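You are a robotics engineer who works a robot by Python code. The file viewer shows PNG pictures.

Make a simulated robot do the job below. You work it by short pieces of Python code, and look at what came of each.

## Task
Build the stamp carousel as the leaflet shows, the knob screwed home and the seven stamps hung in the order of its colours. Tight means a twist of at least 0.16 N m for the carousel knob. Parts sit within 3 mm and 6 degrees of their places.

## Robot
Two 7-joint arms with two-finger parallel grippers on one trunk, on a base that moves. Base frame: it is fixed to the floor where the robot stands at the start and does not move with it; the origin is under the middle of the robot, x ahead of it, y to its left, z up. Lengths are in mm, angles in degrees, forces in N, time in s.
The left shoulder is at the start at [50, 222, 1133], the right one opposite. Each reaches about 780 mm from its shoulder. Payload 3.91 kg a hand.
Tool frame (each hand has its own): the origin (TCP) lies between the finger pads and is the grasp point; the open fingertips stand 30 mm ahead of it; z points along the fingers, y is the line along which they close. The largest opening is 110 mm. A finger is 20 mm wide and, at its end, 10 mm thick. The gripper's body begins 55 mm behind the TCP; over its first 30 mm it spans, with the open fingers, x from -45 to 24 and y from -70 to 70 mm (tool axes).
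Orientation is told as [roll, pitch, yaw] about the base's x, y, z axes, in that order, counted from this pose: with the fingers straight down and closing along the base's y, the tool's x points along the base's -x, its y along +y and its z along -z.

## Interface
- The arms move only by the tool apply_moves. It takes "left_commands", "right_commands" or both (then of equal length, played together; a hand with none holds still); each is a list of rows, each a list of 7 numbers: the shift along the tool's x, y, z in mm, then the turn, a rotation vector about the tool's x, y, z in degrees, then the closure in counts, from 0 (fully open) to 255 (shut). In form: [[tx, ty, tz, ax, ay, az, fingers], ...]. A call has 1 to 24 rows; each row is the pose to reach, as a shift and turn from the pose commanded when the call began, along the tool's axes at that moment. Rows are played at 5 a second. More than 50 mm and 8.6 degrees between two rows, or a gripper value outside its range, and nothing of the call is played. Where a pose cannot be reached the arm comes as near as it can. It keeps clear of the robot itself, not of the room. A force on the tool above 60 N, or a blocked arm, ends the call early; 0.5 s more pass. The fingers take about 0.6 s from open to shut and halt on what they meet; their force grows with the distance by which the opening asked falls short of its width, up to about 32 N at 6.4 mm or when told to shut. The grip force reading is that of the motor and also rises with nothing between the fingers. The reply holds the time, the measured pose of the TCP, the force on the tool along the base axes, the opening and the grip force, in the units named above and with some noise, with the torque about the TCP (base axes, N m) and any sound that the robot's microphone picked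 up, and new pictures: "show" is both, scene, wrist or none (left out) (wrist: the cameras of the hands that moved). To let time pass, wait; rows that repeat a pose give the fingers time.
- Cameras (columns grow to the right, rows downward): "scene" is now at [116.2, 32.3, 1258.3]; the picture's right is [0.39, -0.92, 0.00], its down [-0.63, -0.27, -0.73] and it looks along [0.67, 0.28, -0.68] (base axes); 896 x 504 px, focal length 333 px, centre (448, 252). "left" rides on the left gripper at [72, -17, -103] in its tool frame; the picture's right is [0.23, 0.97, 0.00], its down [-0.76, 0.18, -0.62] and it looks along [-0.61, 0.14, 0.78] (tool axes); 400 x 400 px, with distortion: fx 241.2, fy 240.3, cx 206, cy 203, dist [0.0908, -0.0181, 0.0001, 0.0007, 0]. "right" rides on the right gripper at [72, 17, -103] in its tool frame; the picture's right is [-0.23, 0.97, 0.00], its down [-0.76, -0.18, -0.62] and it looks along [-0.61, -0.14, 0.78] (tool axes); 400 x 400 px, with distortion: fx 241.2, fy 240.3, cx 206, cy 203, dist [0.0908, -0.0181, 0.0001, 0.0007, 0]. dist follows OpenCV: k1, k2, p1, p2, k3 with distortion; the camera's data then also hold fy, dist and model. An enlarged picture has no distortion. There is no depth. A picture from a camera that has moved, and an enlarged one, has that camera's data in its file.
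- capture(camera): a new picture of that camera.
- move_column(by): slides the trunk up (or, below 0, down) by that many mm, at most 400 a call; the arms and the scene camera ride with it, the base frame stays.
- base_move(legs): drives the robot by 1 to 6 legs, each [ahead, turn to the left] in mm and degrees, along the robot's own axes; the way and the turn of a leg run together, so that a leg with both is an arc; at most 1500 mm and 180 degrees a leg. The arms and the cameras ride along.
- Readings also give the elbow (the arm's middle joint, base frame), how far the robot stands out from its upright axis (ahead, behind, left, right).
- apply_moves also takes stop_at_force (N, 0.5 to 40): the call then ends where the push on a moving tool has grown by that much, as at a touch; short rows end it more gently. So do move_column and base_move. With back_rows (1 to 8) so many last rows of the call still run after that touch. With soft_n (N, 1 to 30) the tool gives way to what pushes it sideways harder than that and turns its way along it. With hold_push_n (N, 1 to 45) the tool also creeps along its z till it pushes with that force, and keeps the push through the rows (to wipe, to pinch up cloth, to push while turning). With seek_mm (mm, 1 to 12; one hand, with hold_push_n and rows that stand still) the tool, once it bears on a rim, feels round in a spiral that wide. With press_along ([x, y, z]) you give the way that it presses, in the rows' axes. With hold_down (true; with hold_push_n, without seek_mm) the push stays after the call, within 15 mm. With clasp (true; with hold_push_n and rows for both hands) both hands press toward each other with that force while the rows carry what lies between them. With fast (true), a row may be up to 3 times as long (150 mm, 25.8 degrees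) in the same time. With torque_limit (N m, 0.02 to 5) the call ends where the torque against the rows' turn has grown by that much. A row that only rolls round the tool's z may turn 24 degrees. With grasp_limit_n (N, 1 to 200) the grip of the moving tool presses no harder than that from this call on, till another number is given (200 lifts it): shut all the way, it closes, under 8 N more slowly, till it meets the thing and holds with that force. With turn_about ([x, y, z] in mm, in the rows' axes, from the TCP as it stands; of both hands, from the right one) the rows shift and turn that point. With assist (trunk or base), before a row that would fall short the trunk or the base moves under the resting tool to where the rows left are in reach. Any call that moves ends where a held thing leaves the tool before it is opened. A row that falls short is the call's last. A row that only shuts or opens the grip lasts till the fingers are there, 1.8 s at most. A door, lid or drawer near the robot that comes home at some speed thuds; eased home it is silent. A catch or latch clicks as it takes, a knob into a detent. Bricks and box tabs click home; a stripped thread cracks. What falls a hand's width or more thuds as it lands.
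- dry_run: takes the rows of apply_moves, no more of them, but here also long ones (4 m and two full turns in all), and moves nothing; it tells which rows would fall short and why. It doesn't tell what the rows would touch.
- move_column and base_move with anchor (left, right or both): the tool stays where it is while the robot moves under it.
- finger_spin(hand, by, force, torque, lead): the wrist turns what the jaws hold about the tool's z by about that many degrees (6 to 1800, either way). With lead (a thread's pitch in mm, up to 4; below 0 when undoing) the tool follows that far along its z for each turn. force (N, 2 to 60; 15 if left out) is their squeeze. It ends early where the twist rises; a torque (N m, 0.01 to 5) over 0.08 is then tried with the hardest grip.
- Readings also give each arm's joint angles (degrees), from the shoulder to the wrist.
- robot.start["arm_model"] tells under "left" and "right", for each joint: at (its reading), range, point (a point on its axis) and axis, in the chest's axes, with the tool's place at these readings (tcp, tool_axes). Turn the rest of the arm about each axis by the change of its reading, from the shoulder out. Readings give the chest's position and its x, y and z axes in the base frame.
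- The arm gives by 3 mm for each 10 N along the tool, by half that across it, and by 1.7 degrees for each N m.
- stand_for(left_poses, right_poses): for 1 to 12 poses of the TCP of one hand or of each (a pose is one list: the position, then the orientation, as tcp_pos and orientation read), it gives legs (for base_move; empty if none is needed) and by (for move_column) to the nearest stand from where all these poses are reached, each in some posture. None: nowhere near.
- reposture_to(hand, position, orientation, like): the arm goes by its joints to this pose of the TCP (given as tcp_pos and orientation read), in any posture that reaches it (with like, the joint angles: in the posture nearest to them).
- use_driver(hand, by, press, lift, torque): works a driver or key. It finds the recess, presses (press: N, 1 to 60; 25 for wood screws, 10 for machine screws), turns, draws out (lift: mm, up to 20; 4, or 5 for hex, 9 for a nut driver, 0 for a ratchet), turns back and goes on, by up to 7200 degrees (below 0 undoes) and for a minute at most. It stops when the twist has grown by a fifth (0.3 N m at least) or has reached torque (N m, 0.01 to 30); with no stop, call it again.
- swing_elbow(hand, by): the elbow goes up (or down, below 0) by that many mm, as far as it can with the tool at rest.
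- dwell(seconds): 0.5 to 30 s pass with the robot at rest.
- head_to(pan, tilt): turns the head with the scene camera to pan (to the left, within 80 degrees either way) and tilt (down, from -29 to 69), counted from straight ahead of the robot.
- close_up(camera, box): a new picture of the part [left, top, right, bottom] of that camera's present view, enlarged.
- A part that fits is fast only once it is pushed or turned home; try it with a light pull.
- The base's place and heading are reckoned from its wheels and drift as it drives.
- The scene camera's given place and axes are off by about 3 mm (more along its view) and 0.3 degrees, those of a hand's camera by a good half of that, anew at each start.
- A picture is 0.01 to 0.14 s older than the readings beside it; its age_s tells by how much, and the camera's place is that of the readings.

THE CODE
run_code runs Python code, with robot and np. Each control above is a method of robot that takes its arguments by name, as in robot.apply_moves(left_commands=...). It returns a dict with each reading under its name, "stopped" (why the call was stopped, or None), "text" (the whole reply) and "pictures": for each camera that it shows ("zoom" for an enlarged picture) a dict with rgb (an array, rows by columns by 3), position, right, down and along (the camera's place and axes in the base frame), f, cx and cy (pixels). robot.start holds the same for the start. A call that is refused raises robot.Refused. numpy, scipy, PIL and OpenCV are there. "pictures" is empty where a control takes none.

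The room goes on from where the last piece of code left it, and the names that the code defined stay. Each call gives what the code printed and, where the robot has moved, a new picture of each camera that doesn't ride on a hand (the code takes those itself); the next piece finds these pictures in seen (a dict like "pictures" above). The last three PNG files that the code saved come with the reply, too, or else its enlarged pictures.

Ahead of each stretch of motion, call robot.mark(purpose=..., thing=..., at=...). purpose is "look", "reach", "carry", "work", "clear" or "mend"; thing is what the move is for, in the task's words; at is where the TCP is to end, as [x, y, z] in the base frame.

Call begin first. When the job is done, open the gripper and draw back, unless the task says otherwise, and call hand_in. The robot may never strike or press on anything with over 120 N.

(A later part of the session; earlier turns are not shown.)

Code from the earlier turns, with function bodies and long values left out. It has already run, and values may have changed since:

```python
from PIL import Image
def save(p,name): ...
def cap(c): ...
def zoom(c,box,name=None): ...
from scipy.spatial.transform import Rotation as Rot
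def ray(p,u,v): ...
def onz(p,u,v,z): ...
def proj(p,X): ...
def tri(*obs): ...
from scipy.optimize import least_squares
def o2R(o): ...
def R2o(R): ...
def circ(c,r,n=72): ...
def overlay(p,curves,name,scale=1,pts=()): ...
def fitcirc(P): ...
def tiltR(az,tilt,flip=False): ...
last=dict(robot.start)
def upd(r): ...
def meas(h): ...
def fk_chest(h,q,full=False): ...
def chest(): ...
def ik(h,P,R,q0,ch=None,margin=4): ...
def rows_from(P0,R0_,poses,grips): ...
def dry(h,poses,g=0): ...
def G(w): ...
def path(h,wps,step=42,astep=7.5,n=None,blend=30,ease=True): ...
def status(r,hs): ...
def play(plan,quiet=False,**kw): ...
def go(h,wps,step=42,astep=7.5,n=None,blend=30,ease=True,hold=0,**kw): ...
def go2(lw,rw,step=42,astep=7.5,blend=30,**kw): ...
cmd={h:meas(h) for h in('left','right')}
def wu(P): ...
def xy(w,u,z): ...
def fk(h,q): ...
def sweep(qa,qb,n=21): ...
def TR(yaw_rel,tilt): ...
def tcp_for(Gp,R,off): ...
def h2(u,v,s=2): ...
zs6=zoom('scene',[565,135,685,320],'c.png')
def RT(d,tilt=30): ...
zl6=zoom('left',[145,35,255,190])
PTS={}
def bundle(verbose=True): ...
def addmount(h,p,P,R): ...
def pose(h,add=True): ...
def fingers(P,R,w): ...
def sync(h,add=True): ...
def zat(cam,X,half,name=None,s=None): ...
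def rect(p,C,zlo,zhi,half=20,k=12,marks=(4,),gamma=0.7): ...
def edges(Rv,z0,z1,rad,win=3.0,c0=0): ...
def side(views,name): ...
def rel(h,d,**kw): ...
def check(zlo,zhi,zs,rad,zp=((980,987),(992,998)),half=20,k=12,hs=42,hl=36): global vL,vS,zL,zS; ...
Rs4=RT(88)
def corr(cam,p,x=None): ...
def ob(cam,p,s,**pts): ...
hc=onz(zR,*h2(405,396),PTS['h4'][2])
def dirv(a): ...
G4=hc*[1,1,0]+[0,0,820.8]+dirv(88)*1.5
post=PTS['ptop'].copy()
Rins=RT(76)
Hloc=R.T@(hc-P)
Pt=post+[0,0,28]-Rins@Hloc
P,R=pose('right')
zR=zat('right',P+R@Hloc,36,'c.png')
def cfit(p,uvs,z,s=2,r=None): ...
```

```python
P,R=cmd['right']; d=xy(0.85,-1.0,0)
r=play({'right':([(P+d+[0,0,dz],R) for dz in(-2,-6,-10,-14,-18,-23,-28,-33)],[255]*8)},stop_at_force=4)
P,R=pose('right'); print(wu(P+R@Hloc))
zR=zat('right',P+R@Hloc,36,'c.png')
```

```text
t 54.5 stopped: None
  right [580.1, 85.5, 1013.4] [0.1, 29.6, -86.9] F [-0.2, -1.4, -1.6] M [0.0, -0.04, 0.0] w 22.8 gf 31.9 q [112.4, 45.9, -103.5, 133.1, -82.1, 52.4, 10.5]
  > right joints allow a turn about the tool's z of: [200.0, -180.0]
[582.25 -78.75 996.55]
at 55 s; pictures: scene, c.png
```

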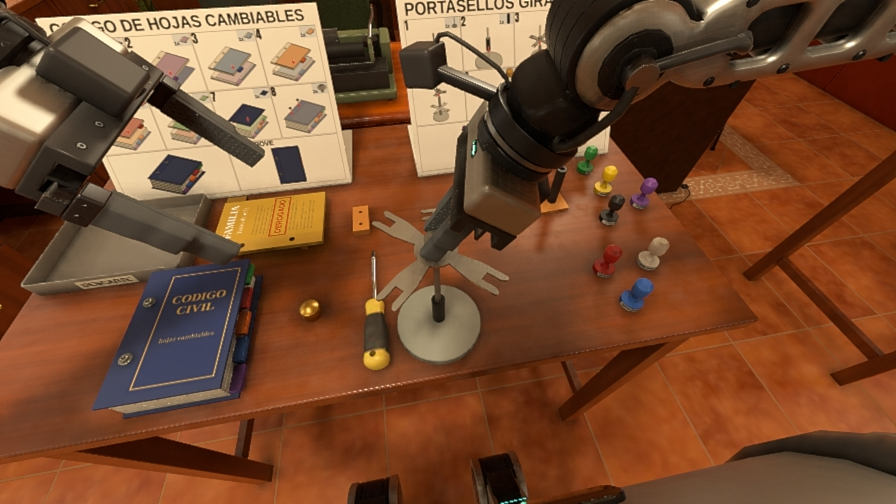

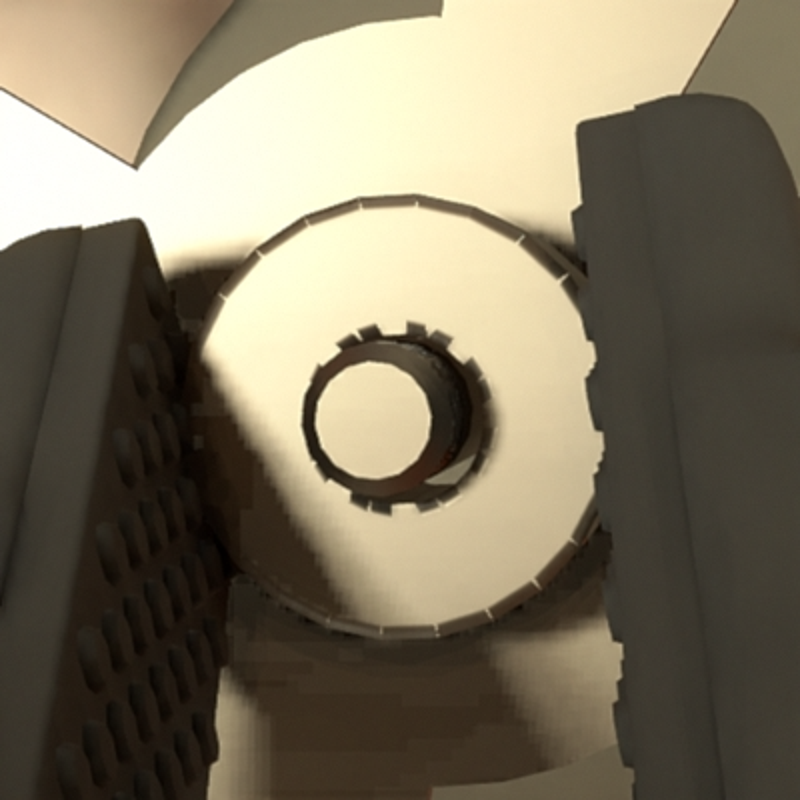

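```python
r=rel('right',xy(-0.4,0,-102.5),n=11,ease=False,stop_at_force=4)
P,R=pose('right'); print(wu(P+R@Hloc))
```

```text
t 59.4 stopped: stopped in row 11 (right hand): the force on the tool changed by as much as was asked; the commanded pose now lies on the row's line, as far along as the tool got
  right [579.3, 86.0, 911.8] [0.2, 29.7, -86.8] F [-0.2, 0.2, 0.7] M [-0.02, 0.02, -0.01] w 22.8 gf 31.8 q [98.8, 43.7, -113.2, 132.5, -106.0, 44.4, 17.3]
  > right joints allow a turn about the tool's z of: [160.0, -220.0]
  > stopped in row 11 (right hand): the force on the tool changed by as much as was asked; the commanded pose now lies on the row's line, as far along as the tool got
[580.8  -79.28 896.53]
at 59 s; pictures: scene
```

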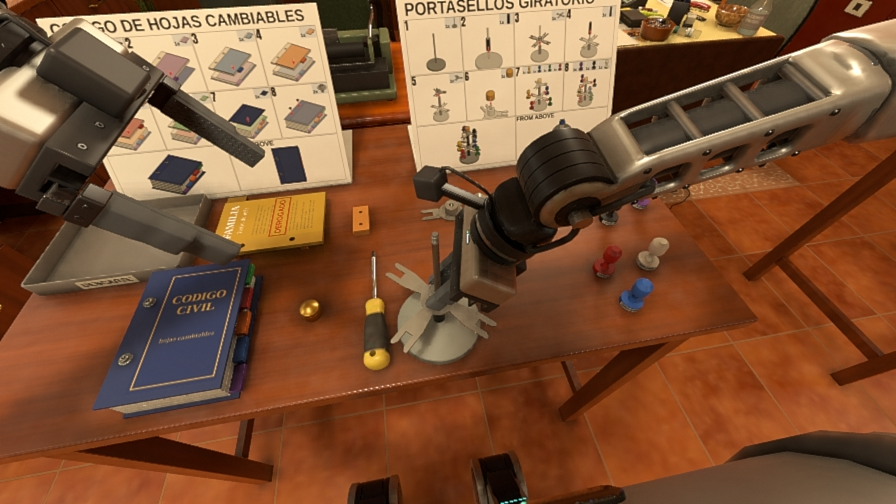

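```python
P,R=cmd['right']
robot.mark(purpose='clear',thing='big star (four forks)',at=list(P-R[:,2]*40))
r=go('right',[(P,R,G(42))],n=1,quiet=True)
RL=RT(40); GL=PTS['Lt']-[0,0,15]
robot.mark(purpose='reach',thing='long sleeve',at=list(tcp_for(GL,RL,20)))
r=go('right',[(P-R[:,2]*50+xy(0,-15,0),R,G(42)),(tcp_for(GL+[0,0,72],RL,20)+xy(-25,25,0),RL,G(40)),(tcp_for(GL+[0,0,45],RL,20),RL,G(38))],step=40,blend=20)
zR=zat('right',PTS['Lt'],60,'b.png'); zS=zat('scene',post*[1,1,0]+[0,0,870],55,'a.png')
pr=cap('right'); Image.fromarray(pr['rgb']).resize((800,800),Image.LANCZOS).save('c.png')
```

```text
t 62.9 stopped: None
  right [850.8, -94.0, 932.5] [-0.4, 29.9, -123.2] F [-0.2, -0.1, 0.6] M [0.02, -0.01, 0.04] w 38.5 gf 0.1 q [100.6, 62.6, -111.9, 92.5, -77.5, 48.2, -15.3]
  > right joints allow a turn about the tool's z of: [190.0, -150.0]
at 63 s; pictures: scene, b.png, a.png, c.png
```

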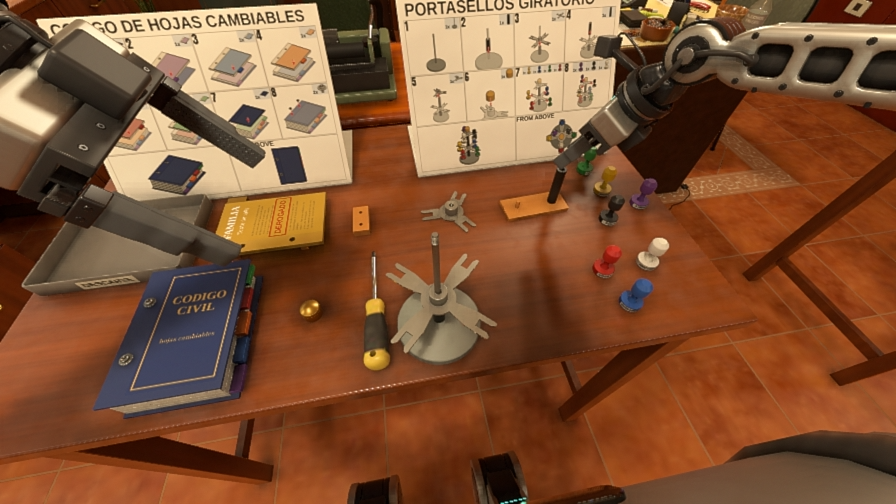

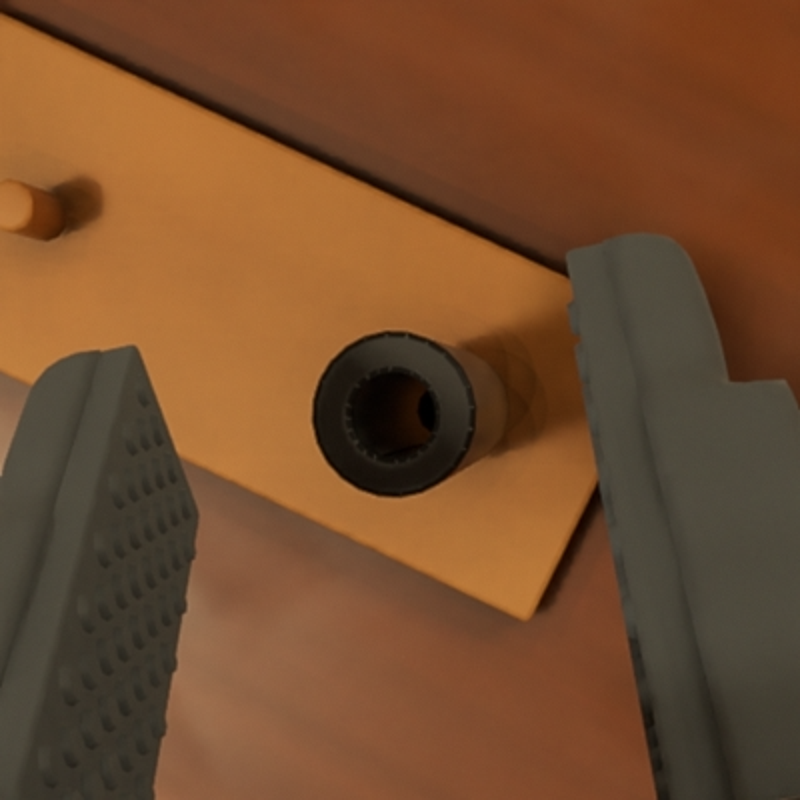

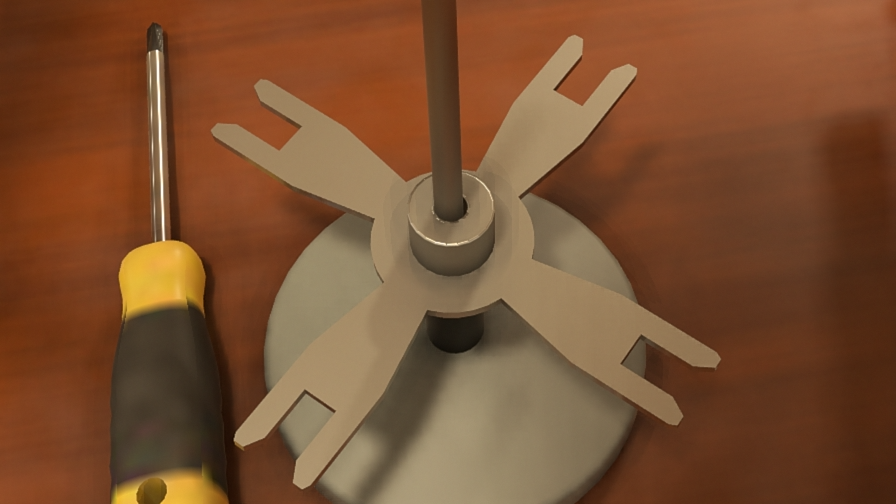

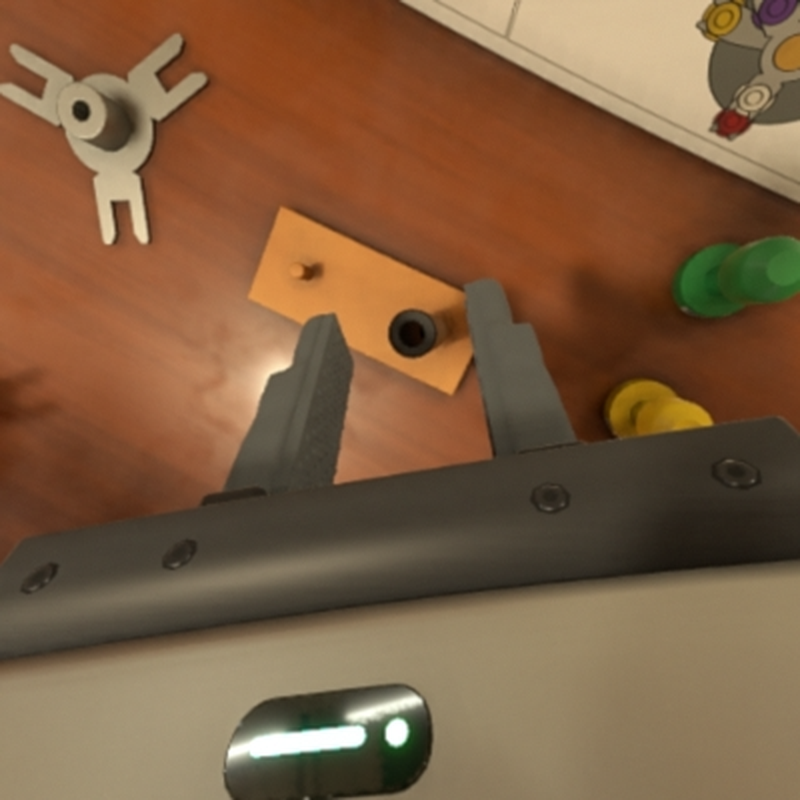

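```python
Lt=onz(zR,*h2(394,413),885.5); print(wu(Lt))
sync('right'); GL=Lt-[0,0,15]
r=go('right',[(tcp_for(GL,RL,20),RL,G(30))],n=4,quiet=True)
P,R=pose('right'); print(wu(P-cmd['right'][0]))
r=go('right',[(*cmd['right'],255)],n=1,hold=1)
P,R=sync('right'); zR=zat('right',Lt,45,'b.png')
Hloc=R.T@(Lt-P); print(Hloc)
```

```text
[ 790.8  -329.18  885.5 ]
[-0.28  0.75 -0.95]
t 64.8 stopped: None
  right [845.5, -90.1, 889.9] [-0.1, 30.1, -123.3] F [-0.1, 0.0, -0.2] M [0.01, -0.05, 0.0] w 16.8 gf 32.0 q [95.2, 61.1, -113.0, 91.4, -80.0, 42.1, -14.7]
  > right joints allow a turn about the tool's z of: [190.0, -150.0]
[7.59 0.74 6.26]
at 65 s; pictures: scene, b.png
```

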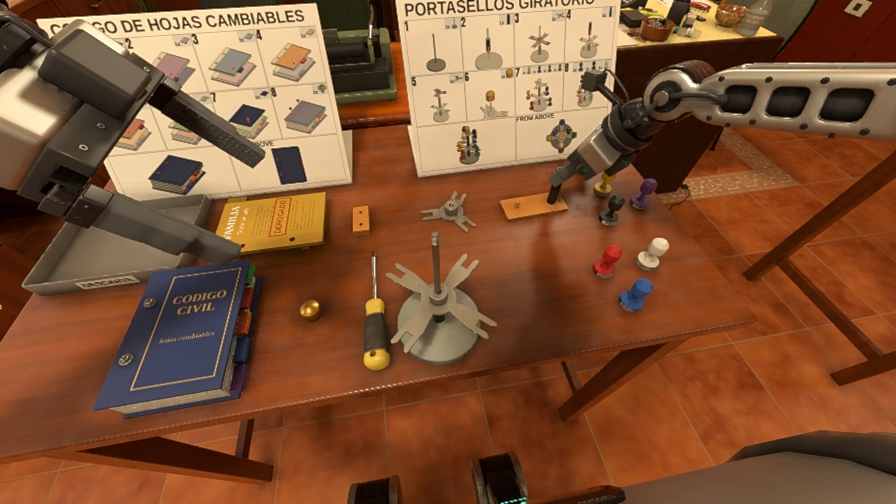

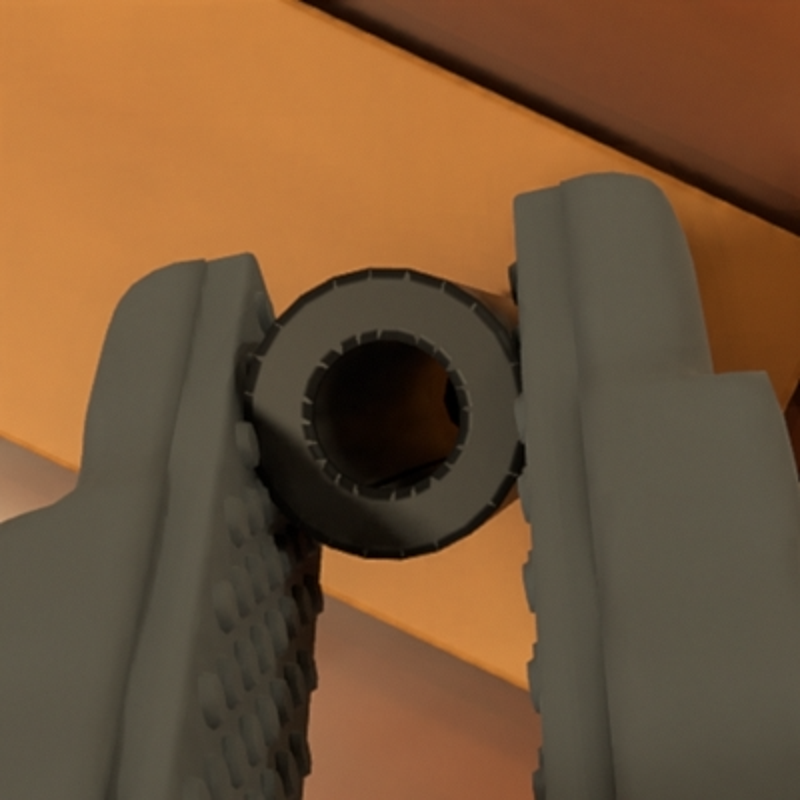

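```python
Hloc=R.T@(onz(zR,*h2(385,413),885.5)-P); print(Hloc)
Rins=RT(80); Pt=post+[0,0,75+8]-Rins@Hloc
robot.mark(purpose='carry',thing='long sleeve',at=list(Pt-[0,0,114]))
r=go('right',[(P+[0,0,60],R,255),(Pt+xy(45,-50,20),RT(72),255),(Pt+[0,0,12],Rins,255),(Pt,Rins,255)],step=38,blend=20)
P,R=pose('right'); print(wu(P-cmd['right'][0]),R2o(R))
check(975,1090,(1013,1020,1030,1040,1050),8.9,k=10,hs=50,hl=48)
```

```text
[ 7.23 -0.35  6.05]
t 67.9 stopped: None
  right [580.5, 86.0, 1087.3] [0.4, 29.8, -82.8] F [0.5, -0.1, -1.0] M [-0.01, 0.01, -0.03] w 16.8 gf 32.4 q [120.3, 46.1, -96.5, 127.6, -64.6, 59.9, 0.3]
  > right joints allow a turn about the tool's z of: [220.0, -180.0]
[-1.49  1.62 -0.67] [  0.39  29.76 -82.83]
[-0.11 -0.99  0.  ] post [(0.12, 7.76), (0.08, 7.88)] part [(0.1, 17.87), (0.11, 17.75), (0.05, 17.75), (-0.1, 17.9), (0.57, 20.02)]
[-1. -0.  0.] post [(-0.13, 8.28), (-0.04, 7.87)] part [(0.21, 17.86), (0.54, 17.15), (0.57, 17.1), (0.64, 17.14), (0.71, 17.21)]
at 68 s; pictures: scene, a.png
```

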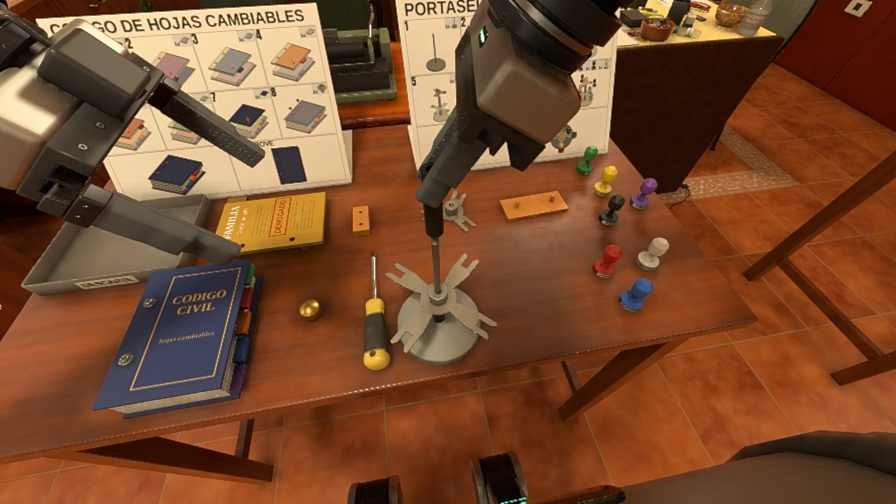

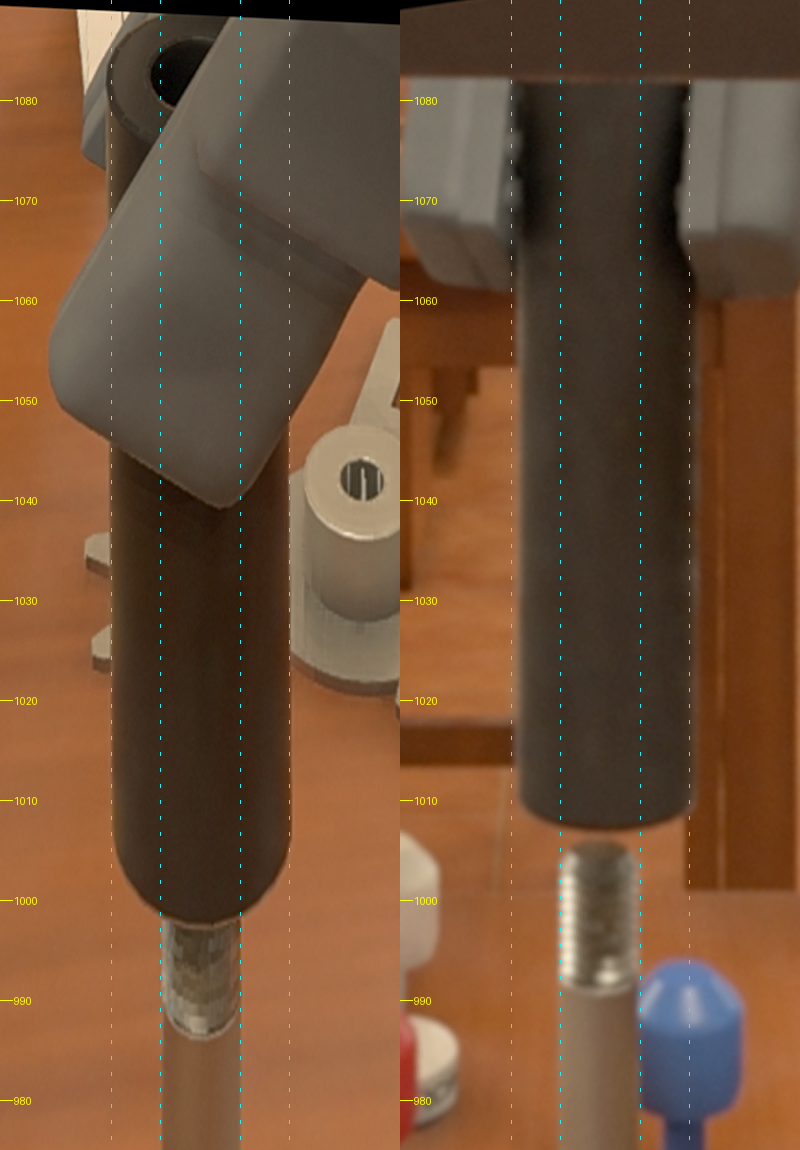

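```python
P,R=cmd['right']
tv=xy(0.4,-0.4,0)/75; dR=Rot.from_rotvec(np.cross([0,0,1],tv)).as_matrix()
B=np.array([post[0],post[1],1010.]); P2=B+dR@(P-B)+xy(0.1,0,0); R2=dR@R
dzs=[-2,-6,-10,-14,-18,-22,-28]+list(np.linspace(-38,-116,9))
r=play({'right':([(P2+[0,0,dz],R2) for dz in dzs],[255]*len(dzs))},stop_at_force=4)
P,R=pose('right'); print(wu(P+R@Hloc))
```

```text
t 73.5 stopped: stopped in row 16 (right hand): the force on the tool changed by as much as was asked; the commanded pose now lies on the row's line, as far along as the tool got
  right [580.6, 86.1, 976.5] [-0.1, 30.3, -83.1] F [0.4, 0.5, -0.7] M [0.0, 0.02, -0.03] w 16.8 gf 31.9 q [109.7, 45.5, -109.9, 132.5, -85.9, 46.6, 5.2]
  > right joints allow a turn about the tool's z of: [200.0, -170.0]
  > stopped in row 16 (right hand): the force on the tool changed by as much as was asked; the commanded pose now lies on the row's line, as far along as the tool got
[582.62 -78.6  974.55]
at 74 s; pictures: scene
```

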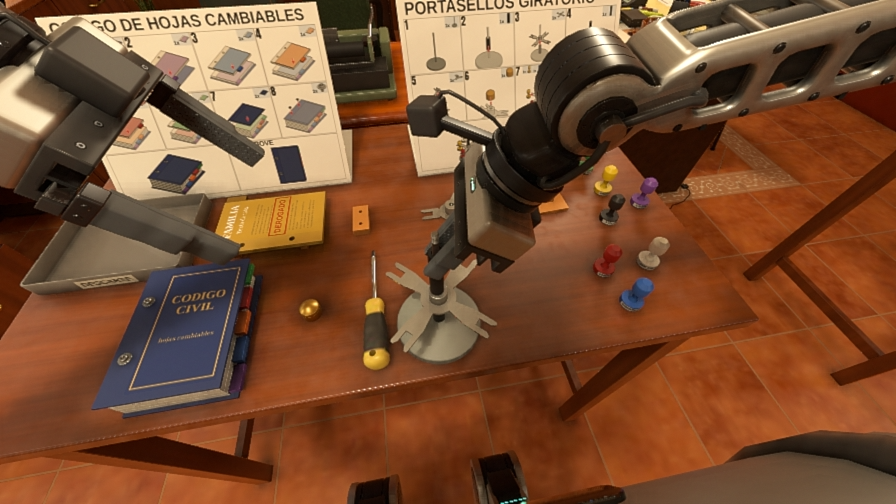

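```python
zS=zat('scene',post*[1,1,0]+[0,0,905],42,'a.png'); zL=zat('left',post*[1,1,0]+[0,0,920],60,'b.png')
qr=np.array(last['right_joint angles']); c0,A0=chest(); print(wu(c0))
def RLean(a,tilt): return RT(a-180,tilt)
pc=post*[1,1,0]
def survey(ch):
    for phi,leans in [(45,(-15,0,20)),(135,(180,195)),(225,(225,260)),(315,(280,315))]:
        for a in leans:
            R=RLean(a,36); out=[]
            for rr in(100,64):
                Gp=pc+dirv(phi)*rr+[0,0,893]; q,e=ik('right',tcp_for(Gp,R,20),R,qr,ch); out.append((q,e))
            c,A=ch; el=c+A@fk_chest('right',out[1][0],True)[2][3]
            print(phi,a,out[0][0].round(0),round(out[0][1],1),out[1][0].round(0),round(out[1][1],1),'elbow',wu(el).round(0))
survey((c0,A0)); print(); survey((c0+xy(-30,-100,60),A0))
```

```text
[ 252.26  -38.85 1133.4 ]
45 -15 [  86.    5.  -98.   62.  -56.   93. -110.] 0.0 [  88.   12. -101.   75.  -54.   88. -107.] 0.0 elbow [ 597. -306. 1121.]
45 0 [  87.   -2. -101.   53.  -57.  100. -124.] 0.0 [  86.    6.  -98.   68.  -59.   98. -118.] 0.0 elbow [ 599. -275. 1111.]
45 20 [  86.  -10. -100.   45.  -65.  110. -142.] 0.0 [  88.   -1. -103.   63.  -61.  104. -136.] 0.0 elbow [ 599. -235. 1121.]
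135 180 [  88.   -8. -106.  132. -125.  107.  140.] 0.0 [  88.    1. -106.  135. -128.  106.  134.] 0.0 elbow [ 600. -246. 1117.]
135 195 [  86.   -1. -106.  138. -134.  103.  124.] 0.0 [  83.    9. -105.  140. -139.  102.  116.] 0.5 elbow [ 596. -289. 1093.]
225 225 [  88.   62. -109.  140. -114.   47.   34.] 79.0 [  91.   51. -110.  140. -124.   53.   52.] 57.1 elbow [ 504. -481. 1130.]
225 260 [  86.   71. -107.  140.  -91.   43.  -19.] 28.4 [  88.   63. -107.  140. -101.   43.   -4.] 10.5 elbow [ 454. -518. 1123.]
315 280 [  89.   54. -103.  108.  -64.   55.  -58.] 0.0 [  91.   52. -105.  114.  -68.   50.  -50.] 0.0 elbow [ 500. -484. 1130.]
315 315 [ 85.  41. -96.  90. -57.  80. -92.] 0.0 [ 86.  40. -98.  96. -58.  75. -86.] 0.0 elbow [ 542. -438. 1114.]

45 -15 [  76.  -19.  -90.   25.  -69.   94. -120.] 20.2 [  77.  -15.  -98.   33.  -61.   94. -118.] 0.0 elbow [ 547. -264. 1128.]
45 0 [  76.  -19.  -90.   29.  -74.   97. -130.] 38.2 [  75.  -19.  -90.   29.  -74.  101. -130.] 12.4 elbow [ 538. -245. 1122.]
45 20 [  76.  -19.  -90.   34.  -81.  100. -143.] 57.8 [  75.  -19.  -90.   35.  -81.  105. -143.] 31.8 elbow [ 538. -245. 1123.]
135 180 [  76.  -19. -109.  104. -135.  101.  126.] 0.0 [  80.  -13. -110.  107. -134.   97.  126.] 0.0 elbow [ 552. -274. 1138.]
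135 195 [  77.  -13. -110.  111. -141.   94.  115.] 0.0 [  77.   -6. -109.  114. -143.   92.  111.] 0.0 elbow [ 557. -311. 1120.]
225 225 [  66.   34. -105.  140. -158.   74.   70.] 2.8 [  74.   28. -108.  134. -153.   69.   74.] 0.0 elbow [ 532. -483. 1111.]
225 260 [  79.   43. -111.  133. -130.   42.   23.] 0.0 [  81.   36. -110.  127. -125.   40.   23.] 0.0 elbow [ 519. -522. 1147.]
315 280 [  81.   33. -102.   93.  -70.   48.  -52.] 0.0 [  82.   31. -104.   98.  -75.   44.  -44.] 0.0 elbow [ 535. -496. 1151.]
315 315 [ 77.  20. -95.  71. -62.  76. -92.] 0.0 [  80.   19. -101.   77.  -58.   69.  -88.] 0.0 elbow [ 555. -439. 1142.]
at 74 s; pictures: a.png, b.png
```

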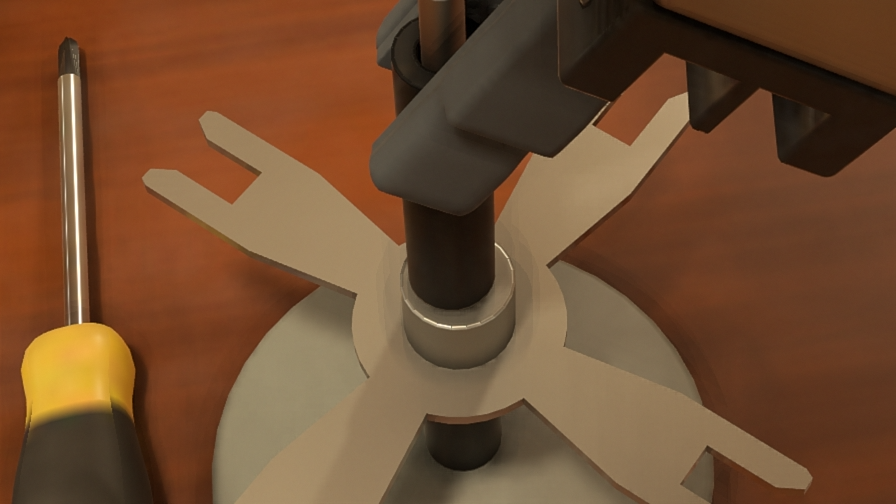

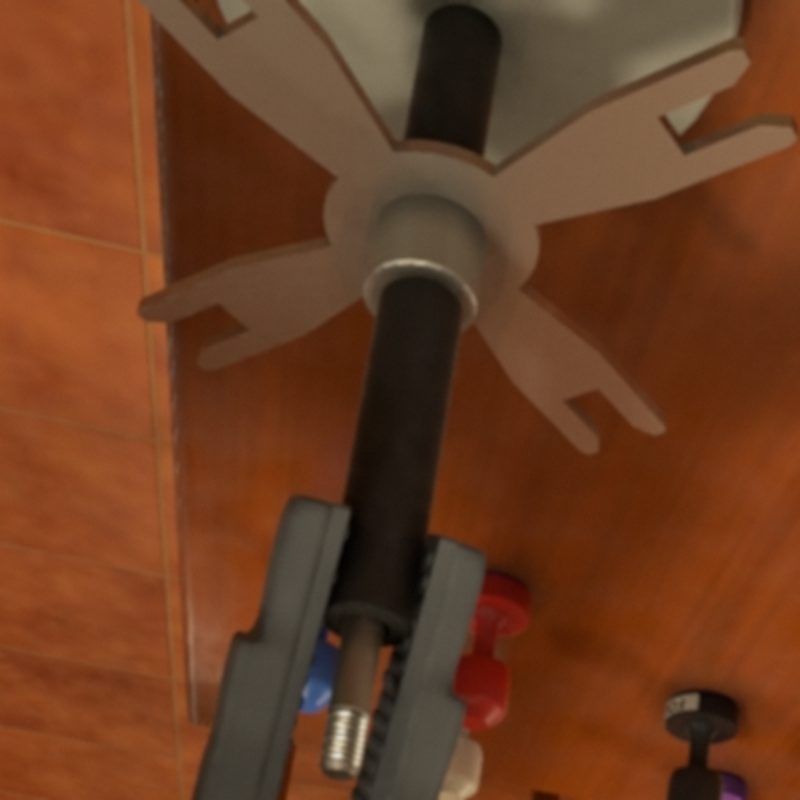

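```python
P,R=cmd['right']
robot.mark(purpose='clear',thing='long sleeve',at=list(P-R[:,2]*40))
r=go('right',[(P,R,G(38))],n=1,quiet=True)
R3=RT(62); G3=PTS['h3']*[1,1,0]+[0,0,820.8]
robot.mark(purpose='reach',thing='small star (three forks)',at=list(tcp_for(G3,R3,20)))
r=go('right',[(P+xy(5,-45,22),R,G(40)),(tcp_for(G3+[0,0,110],R3,20)+xy(-40,-5,0),R3,G(42)),(tcp_for(G3+[0,0,42],R3,20),R3,G(42))],step=40,blend=25)
zR=zat('right',PTS['h3'],90,'b.png'); zS=zat('scene',post*[1,1,0]+[0,0,900],62,'a.png')
```

```text
t 76.3 stopped: None
  right [805.6, 94.8, 877.4] [-0.3, 30.0, -100.9] F [-0.5, -0.1, 0.3] M [0.02, 0.03, 0.0] w 41.6 gf 0.2 q [91.6, 35.7, -109.7, 84.1, -75.7, 42.8, -20.7]
  > right joints allow a turn about the tool's z of: [220.0, -150.0]
at 76 s; pictures: scene, b.png, a.png
```

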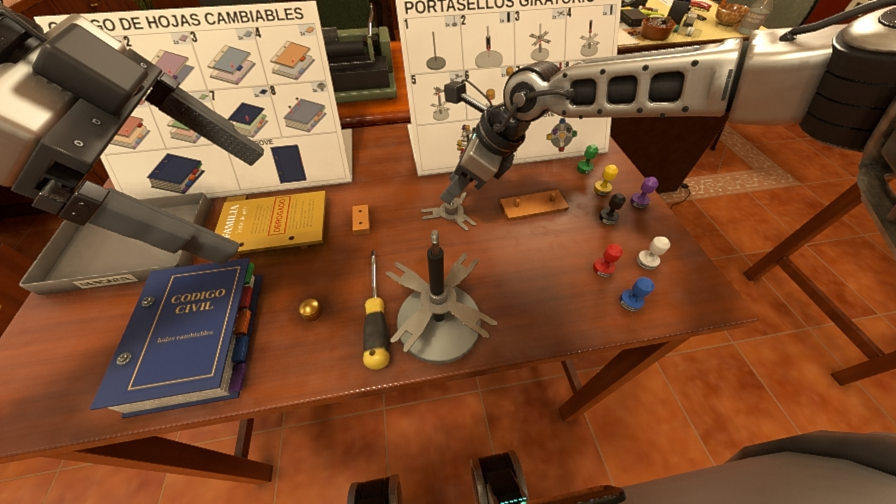

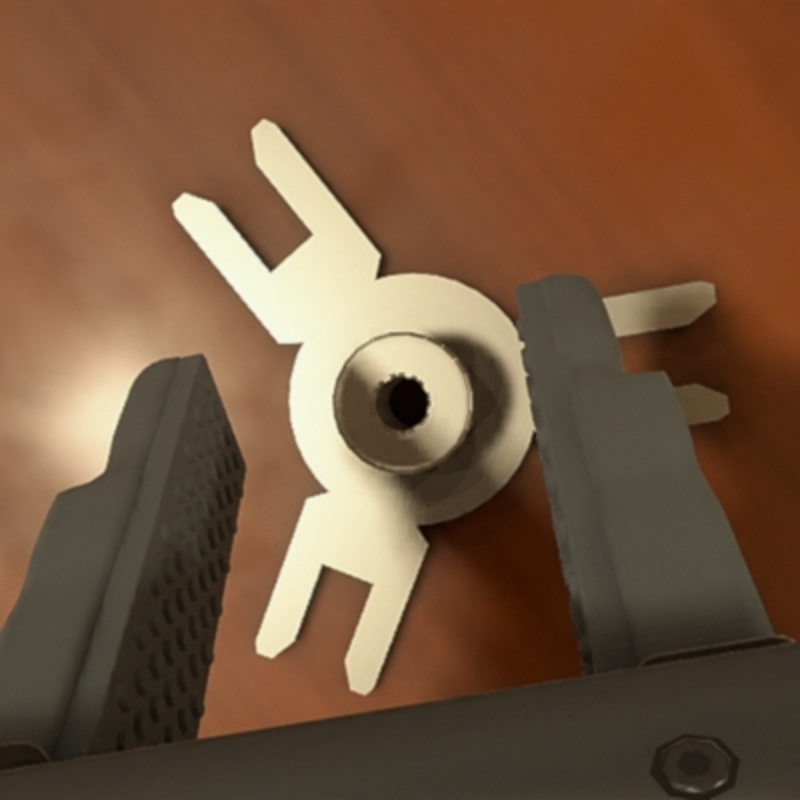

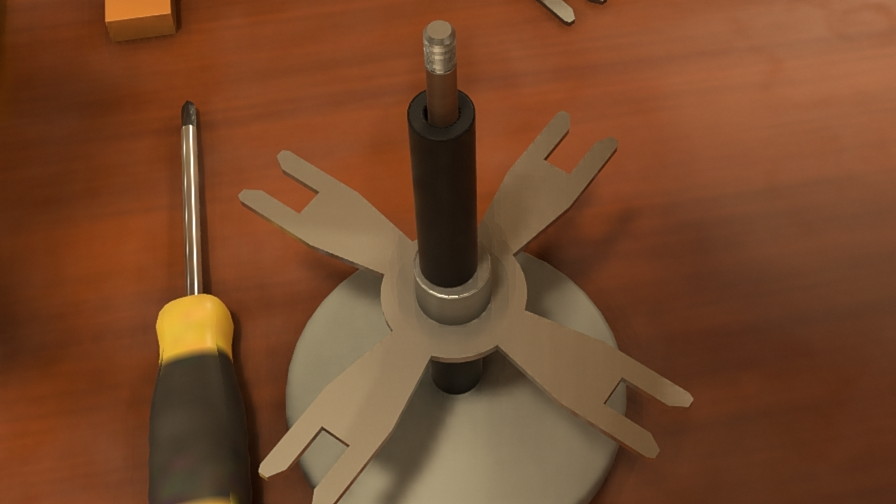

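```python
def pol(X,c):
    d=wu(X-c); return round(float(np.hypot(*d[:2])),1),round(float(np.degrees(np.arctan2(d[1],d[0]))%360),1)
ZL=879.0
Q=[onz(zS,*uv,ZL) for uv in [(319,192),(300,214),(545,160),(570,175),(622,379),(605,403),(323,427),(349,444)]]
cc=np.mean(Q,0); print('lower centre',wu(cc),[pol((Q[i]+Q[i+1])/2,cc) for i in(0,2,4,6)])
print('tip',wu(onz(zS,439,29,1003.5)))
hc=onz(zR,*h2(403,401),822.3); print('hub',wu(hc))
Q=[onz(zR,*h2(*uv),804.9) for uv in [(313,235),(271,271),(323,564),(373,584),(265,119),(180,196)]]
print([pol((Q[i]+Q[i+1])/2,hc) for i in(0,2,4)])
sync('right')
G3=hc*[1,1,0]+[0,0,820.8]+dirv(62)*1.5
r=go('right',[(tcp_for(G3,R3,20),R3,G(34))],n=4,quiet=True)
P,R=pose('right'); print(wu(P-cmd['right'][0]),r['right_wrist_force'])
r=go('right',[(*cmd['right'],255)],n=1,hold=1)
P,R=sync('right'); zR=zat('right',hc,80,'b.png')
```

```text
lower centre [580.42 -79.49 879.  ] [(58.8, 45.0), (58.7, 314.9), (58.8, 224.9), (58.6, 134.9)]
tip [ 580.81  -78.75 1003.5 ]
hub [ 802.74 -137.15  822.3 ]
[(34.8, 91.1), (35.2, 210.4), (56.0, 89.8)]
[ 0.06 -0.51 -0.37] [-0.1, -0.3, 0.5]
t 78.3 stopped: None
  right [806.2, 94.0, 837.1] [0.4, 30.1, -101.0] F [-0.2, 0.2, -0.1] M [-0.05, -0.01, -0.05] w 23.3 gf 32.1 q [86.9, 34.0, -110.8, 81.3, -78.2, 38.5, -21.0]
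  > right joints allow a turn about the tool's z of: [220.0, -150.0]
at 78 s; pictures: scene, b.png
```

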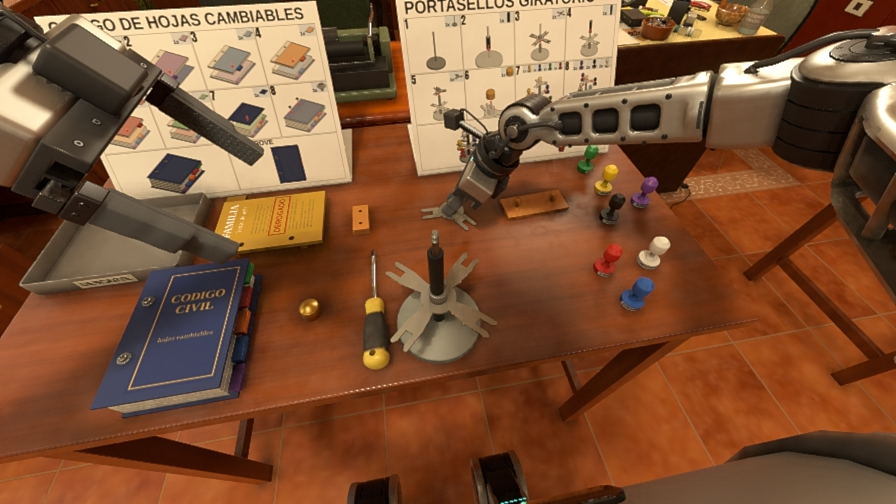

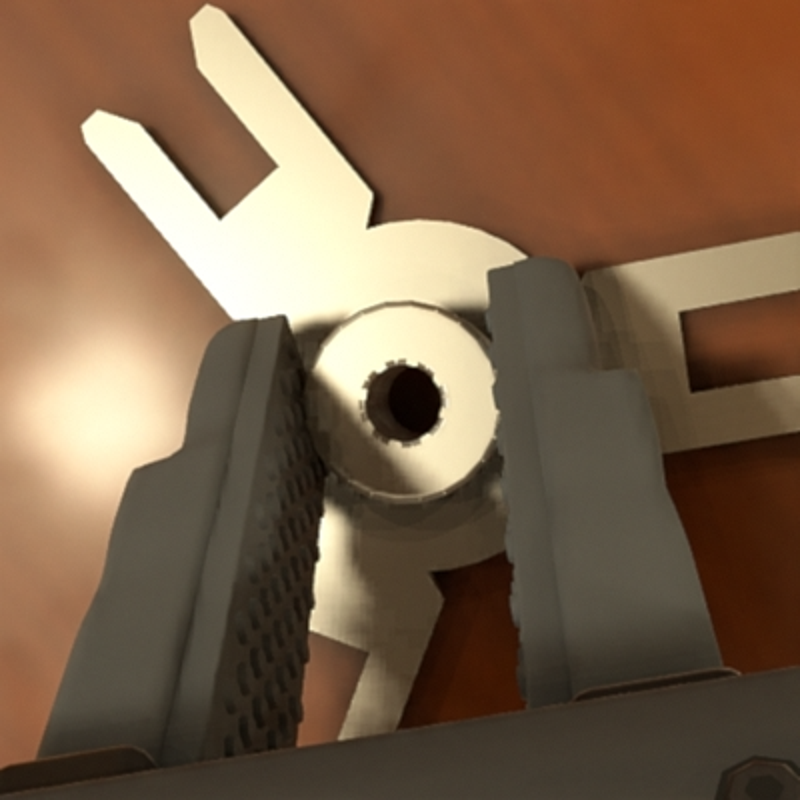

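```python
hc2=onz(zR,*h2(403,402),822.3); Hloc=R.T@(hc2-P); print(Hloc)
Q=[onz(zR,*h2(*uv),804.9) for uv in [(279,166),(221,219),(680,311),(690,393)]]
az=[pol((Q[i]+Q[i+1])/2,hc2) for i in(0,2)]; print(az)
a3=(az[0][1]+az[1][1]-240)/2; d1=R2o(R)[2]+180-17+(105-a3); print(d1)
Rins=RT(d1); Pt=post+xy(0.3,-0.3,27)-Rins@Hloc
robot.mark(purpose='carry',thing='small star (three forks)',at=list(Pt-[0,0,38]))
r=go('right',[(P+xy(-10,0,90),R,255),(Pt+xy(100,-25,14),RT(70),255),(Pt+[0,0,14],Rins,255),(Pt,Rins,255)],step=38,blend=22)
P,R=pose('right'); print(wu(P-cmd['right'][0]),R2o(R),wu(P+R@Hloc))
zR=zat('right',P+R@Hloc,36,'c.png')
check(965,1045,(1016,1022),12,zp=((975,980),(983,988)),half=24,k=10)
```

```text
[-0.2  -0.54 17.7 ]
[(34.7, 90.3), (34.7, 330.1)]
76.59113878442574
t 81.1 stopped: None
  right [578.5, 87.1, 1044.7] [-0.3, 29.8, -86.5] F [-0.2, 0.3, -1.0] M [0.0, 0.01, -0.01] w 23.3 gf 31.9 q [119.2, 45.5, -103.2, 131.2, -72.5, 53.5, 6.8]
  > right joints allow a turn about the tool's z of: [210.0, -180.0]
[-0.24  1.75 -0.17] [ -0.29  29.8  -86.66] [ 581.    -77.17 1030.3 ]
[-0.11 -0.99  0.  ] post [(0.13, 8.08), (-1.36, 7.5)] part [(-1.43, 24.25), (-0.46, 25.3)]
[-1. -0.  0.] post [(-0.11, 8.01), (0.47, 9.12)] part [(1.06, 22.64), (-0.95, 21.88)]
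at 81 s; pictures: scene, c.png, a.png
```

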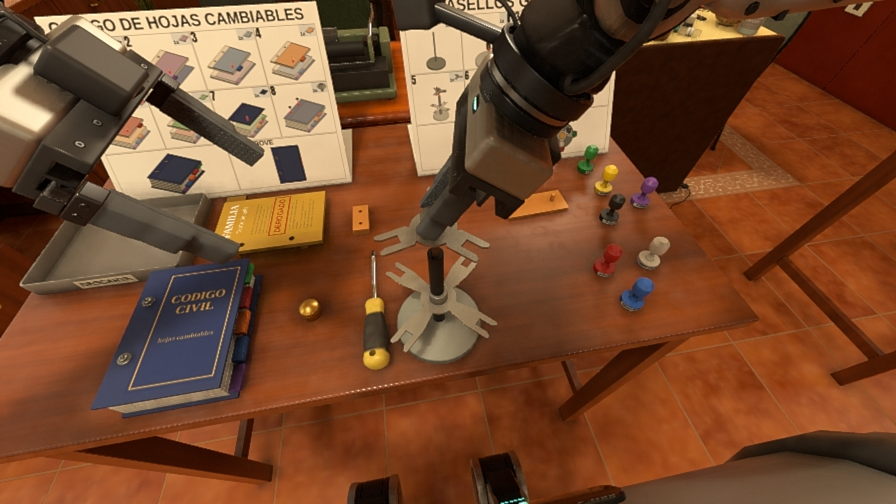

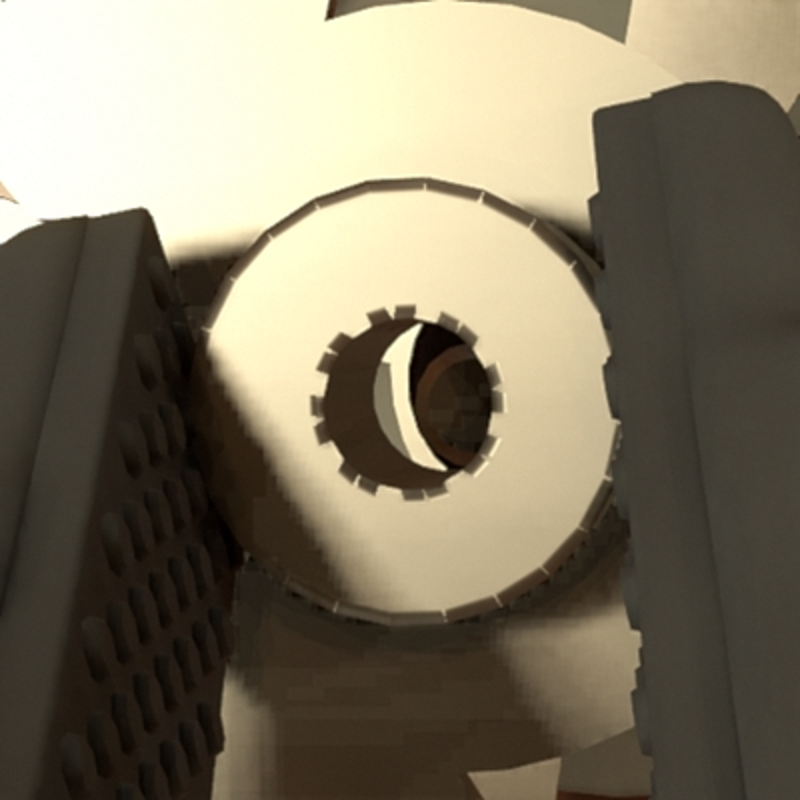

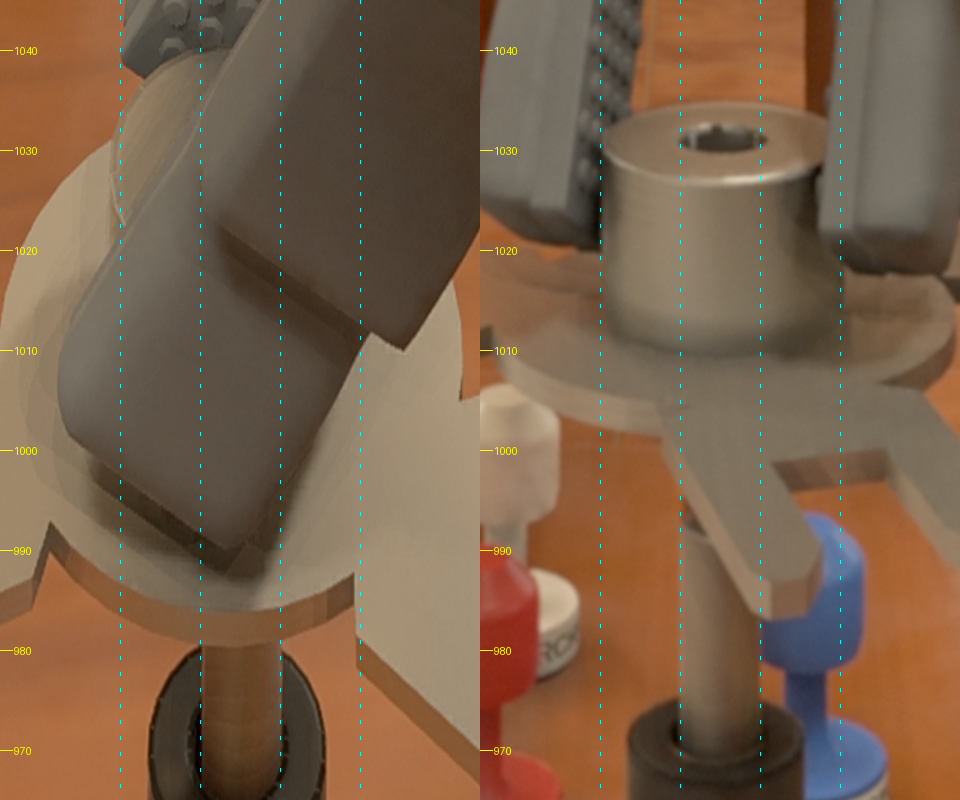

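```python
P,R=cmd['right']; d=xy(0.15,-1.0,0)
r=play({'right':([(P+d+[0,0,dz],R) for dz in(-2,-6,-10,-14,-18,-23,-28,-33,-37,-40.5)],[255]*10)},stop_at_force=4)
P,R=pose('right'); print(wu(P+R@Hloc))
zR=zat('right',P+R@Hloc,36,'c.png')
check(945,1025,(980,),12,zp=((996,1000),),half=24,k=10)
```

```text
t 83.5 stopped: None
  right [580.6, 85.8, 1006.8] [-0.2, 29.8, -86.5] F [-1.1, -0.1, 0.9] M [-0.01, -0.01, 0.02] w 23.3 gf 31.7 q [114.6, 45.4, -107.3, 132.9, -81.3, 49.6, 9.2]
  > right joints allow a turn about the tool's z of: [200.0, -180.0]
[580.52 -78.36 991.76]
[-0.11 -0.99  0.  ] post [(0.71, 9.09)] part [(1.12, 23.01)]
[-1. -0.  0.] post [(-0.82, 6.16)] part [(-0.28, 24.96)]
at 84 s; pictures: scene, c.png, a.png
```

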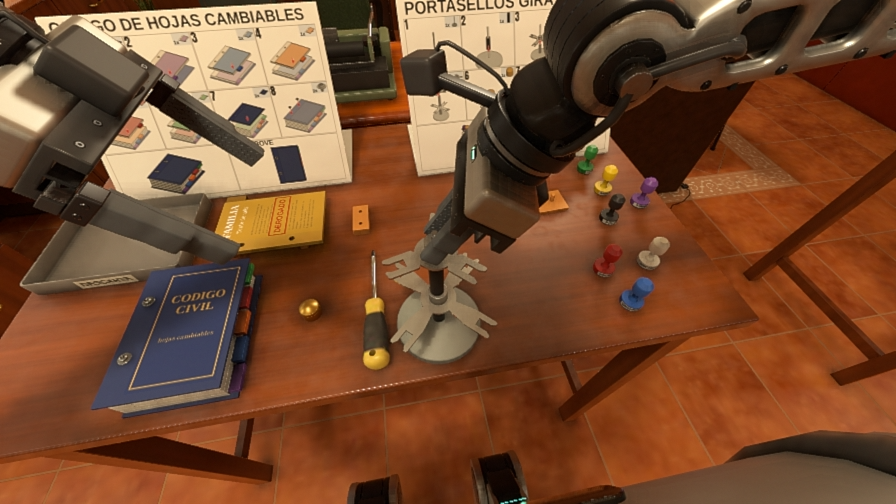

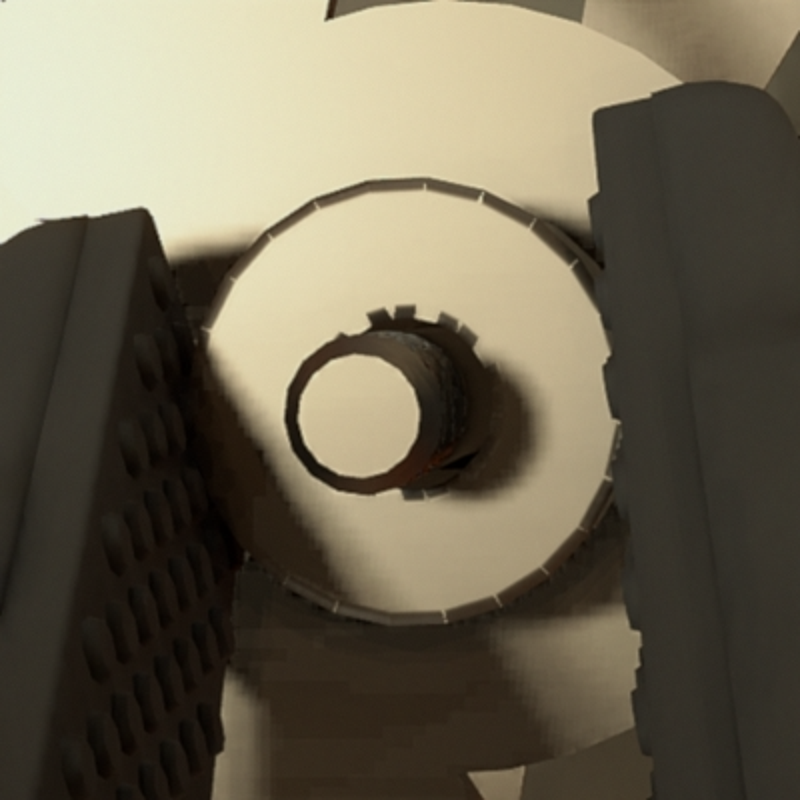

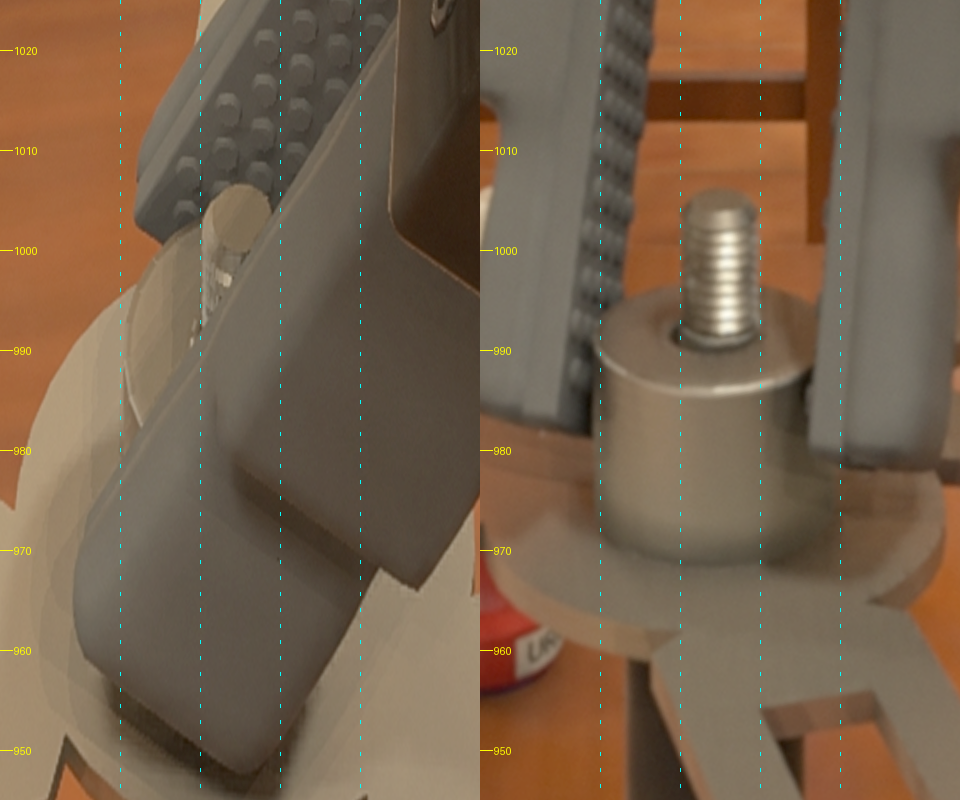

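```python
zk=zat('scene',xy(634,103,812),42,'a.png')
zs6c=corr('scene',zs6)
ST={n:onz(zs6c,*uv,858.5) for n,uv in dict(green=(358,36),yellow=(412,91),black=(431,168),purple=(523,124),blue=(504,401),red=(421,309),white=(550,290)).items()}
for n in ST: print(n,wu(ST[n]))
zst2=zat('scene',xy(600,-385,830),48)
overlay(zst2,[circ(ST[n]*[1,1,0]+[0,0,z],rr) for n in('blue','red','white') for z,rr in[(802,17),(858.5,5)]],'b.png')
vb=rect(corr('left',zl6),ST['red'],795,865,half=25,k=10,marks=(4,12.5)); side([vb,rect(zst2,ST['red'],795,865,half=25,k=10,marks=(4,12.5))],'c.png')
```

```text
green [ 875.05 -432.78  858.5 ]
yellow [ 809.52 -441.73  858.5 ]
black [ 735.97 -417.44  858.5 ]
purple [ 764.75 -497.71  858.5 ]
blue [ 567.37 -370.06  858.5 ]
red [ 631.03 -356.91  858.5 ]
white [ 631.14 -435.04  858.5 ]
at 84 s; pictures: a.png, b.png, c.png
```

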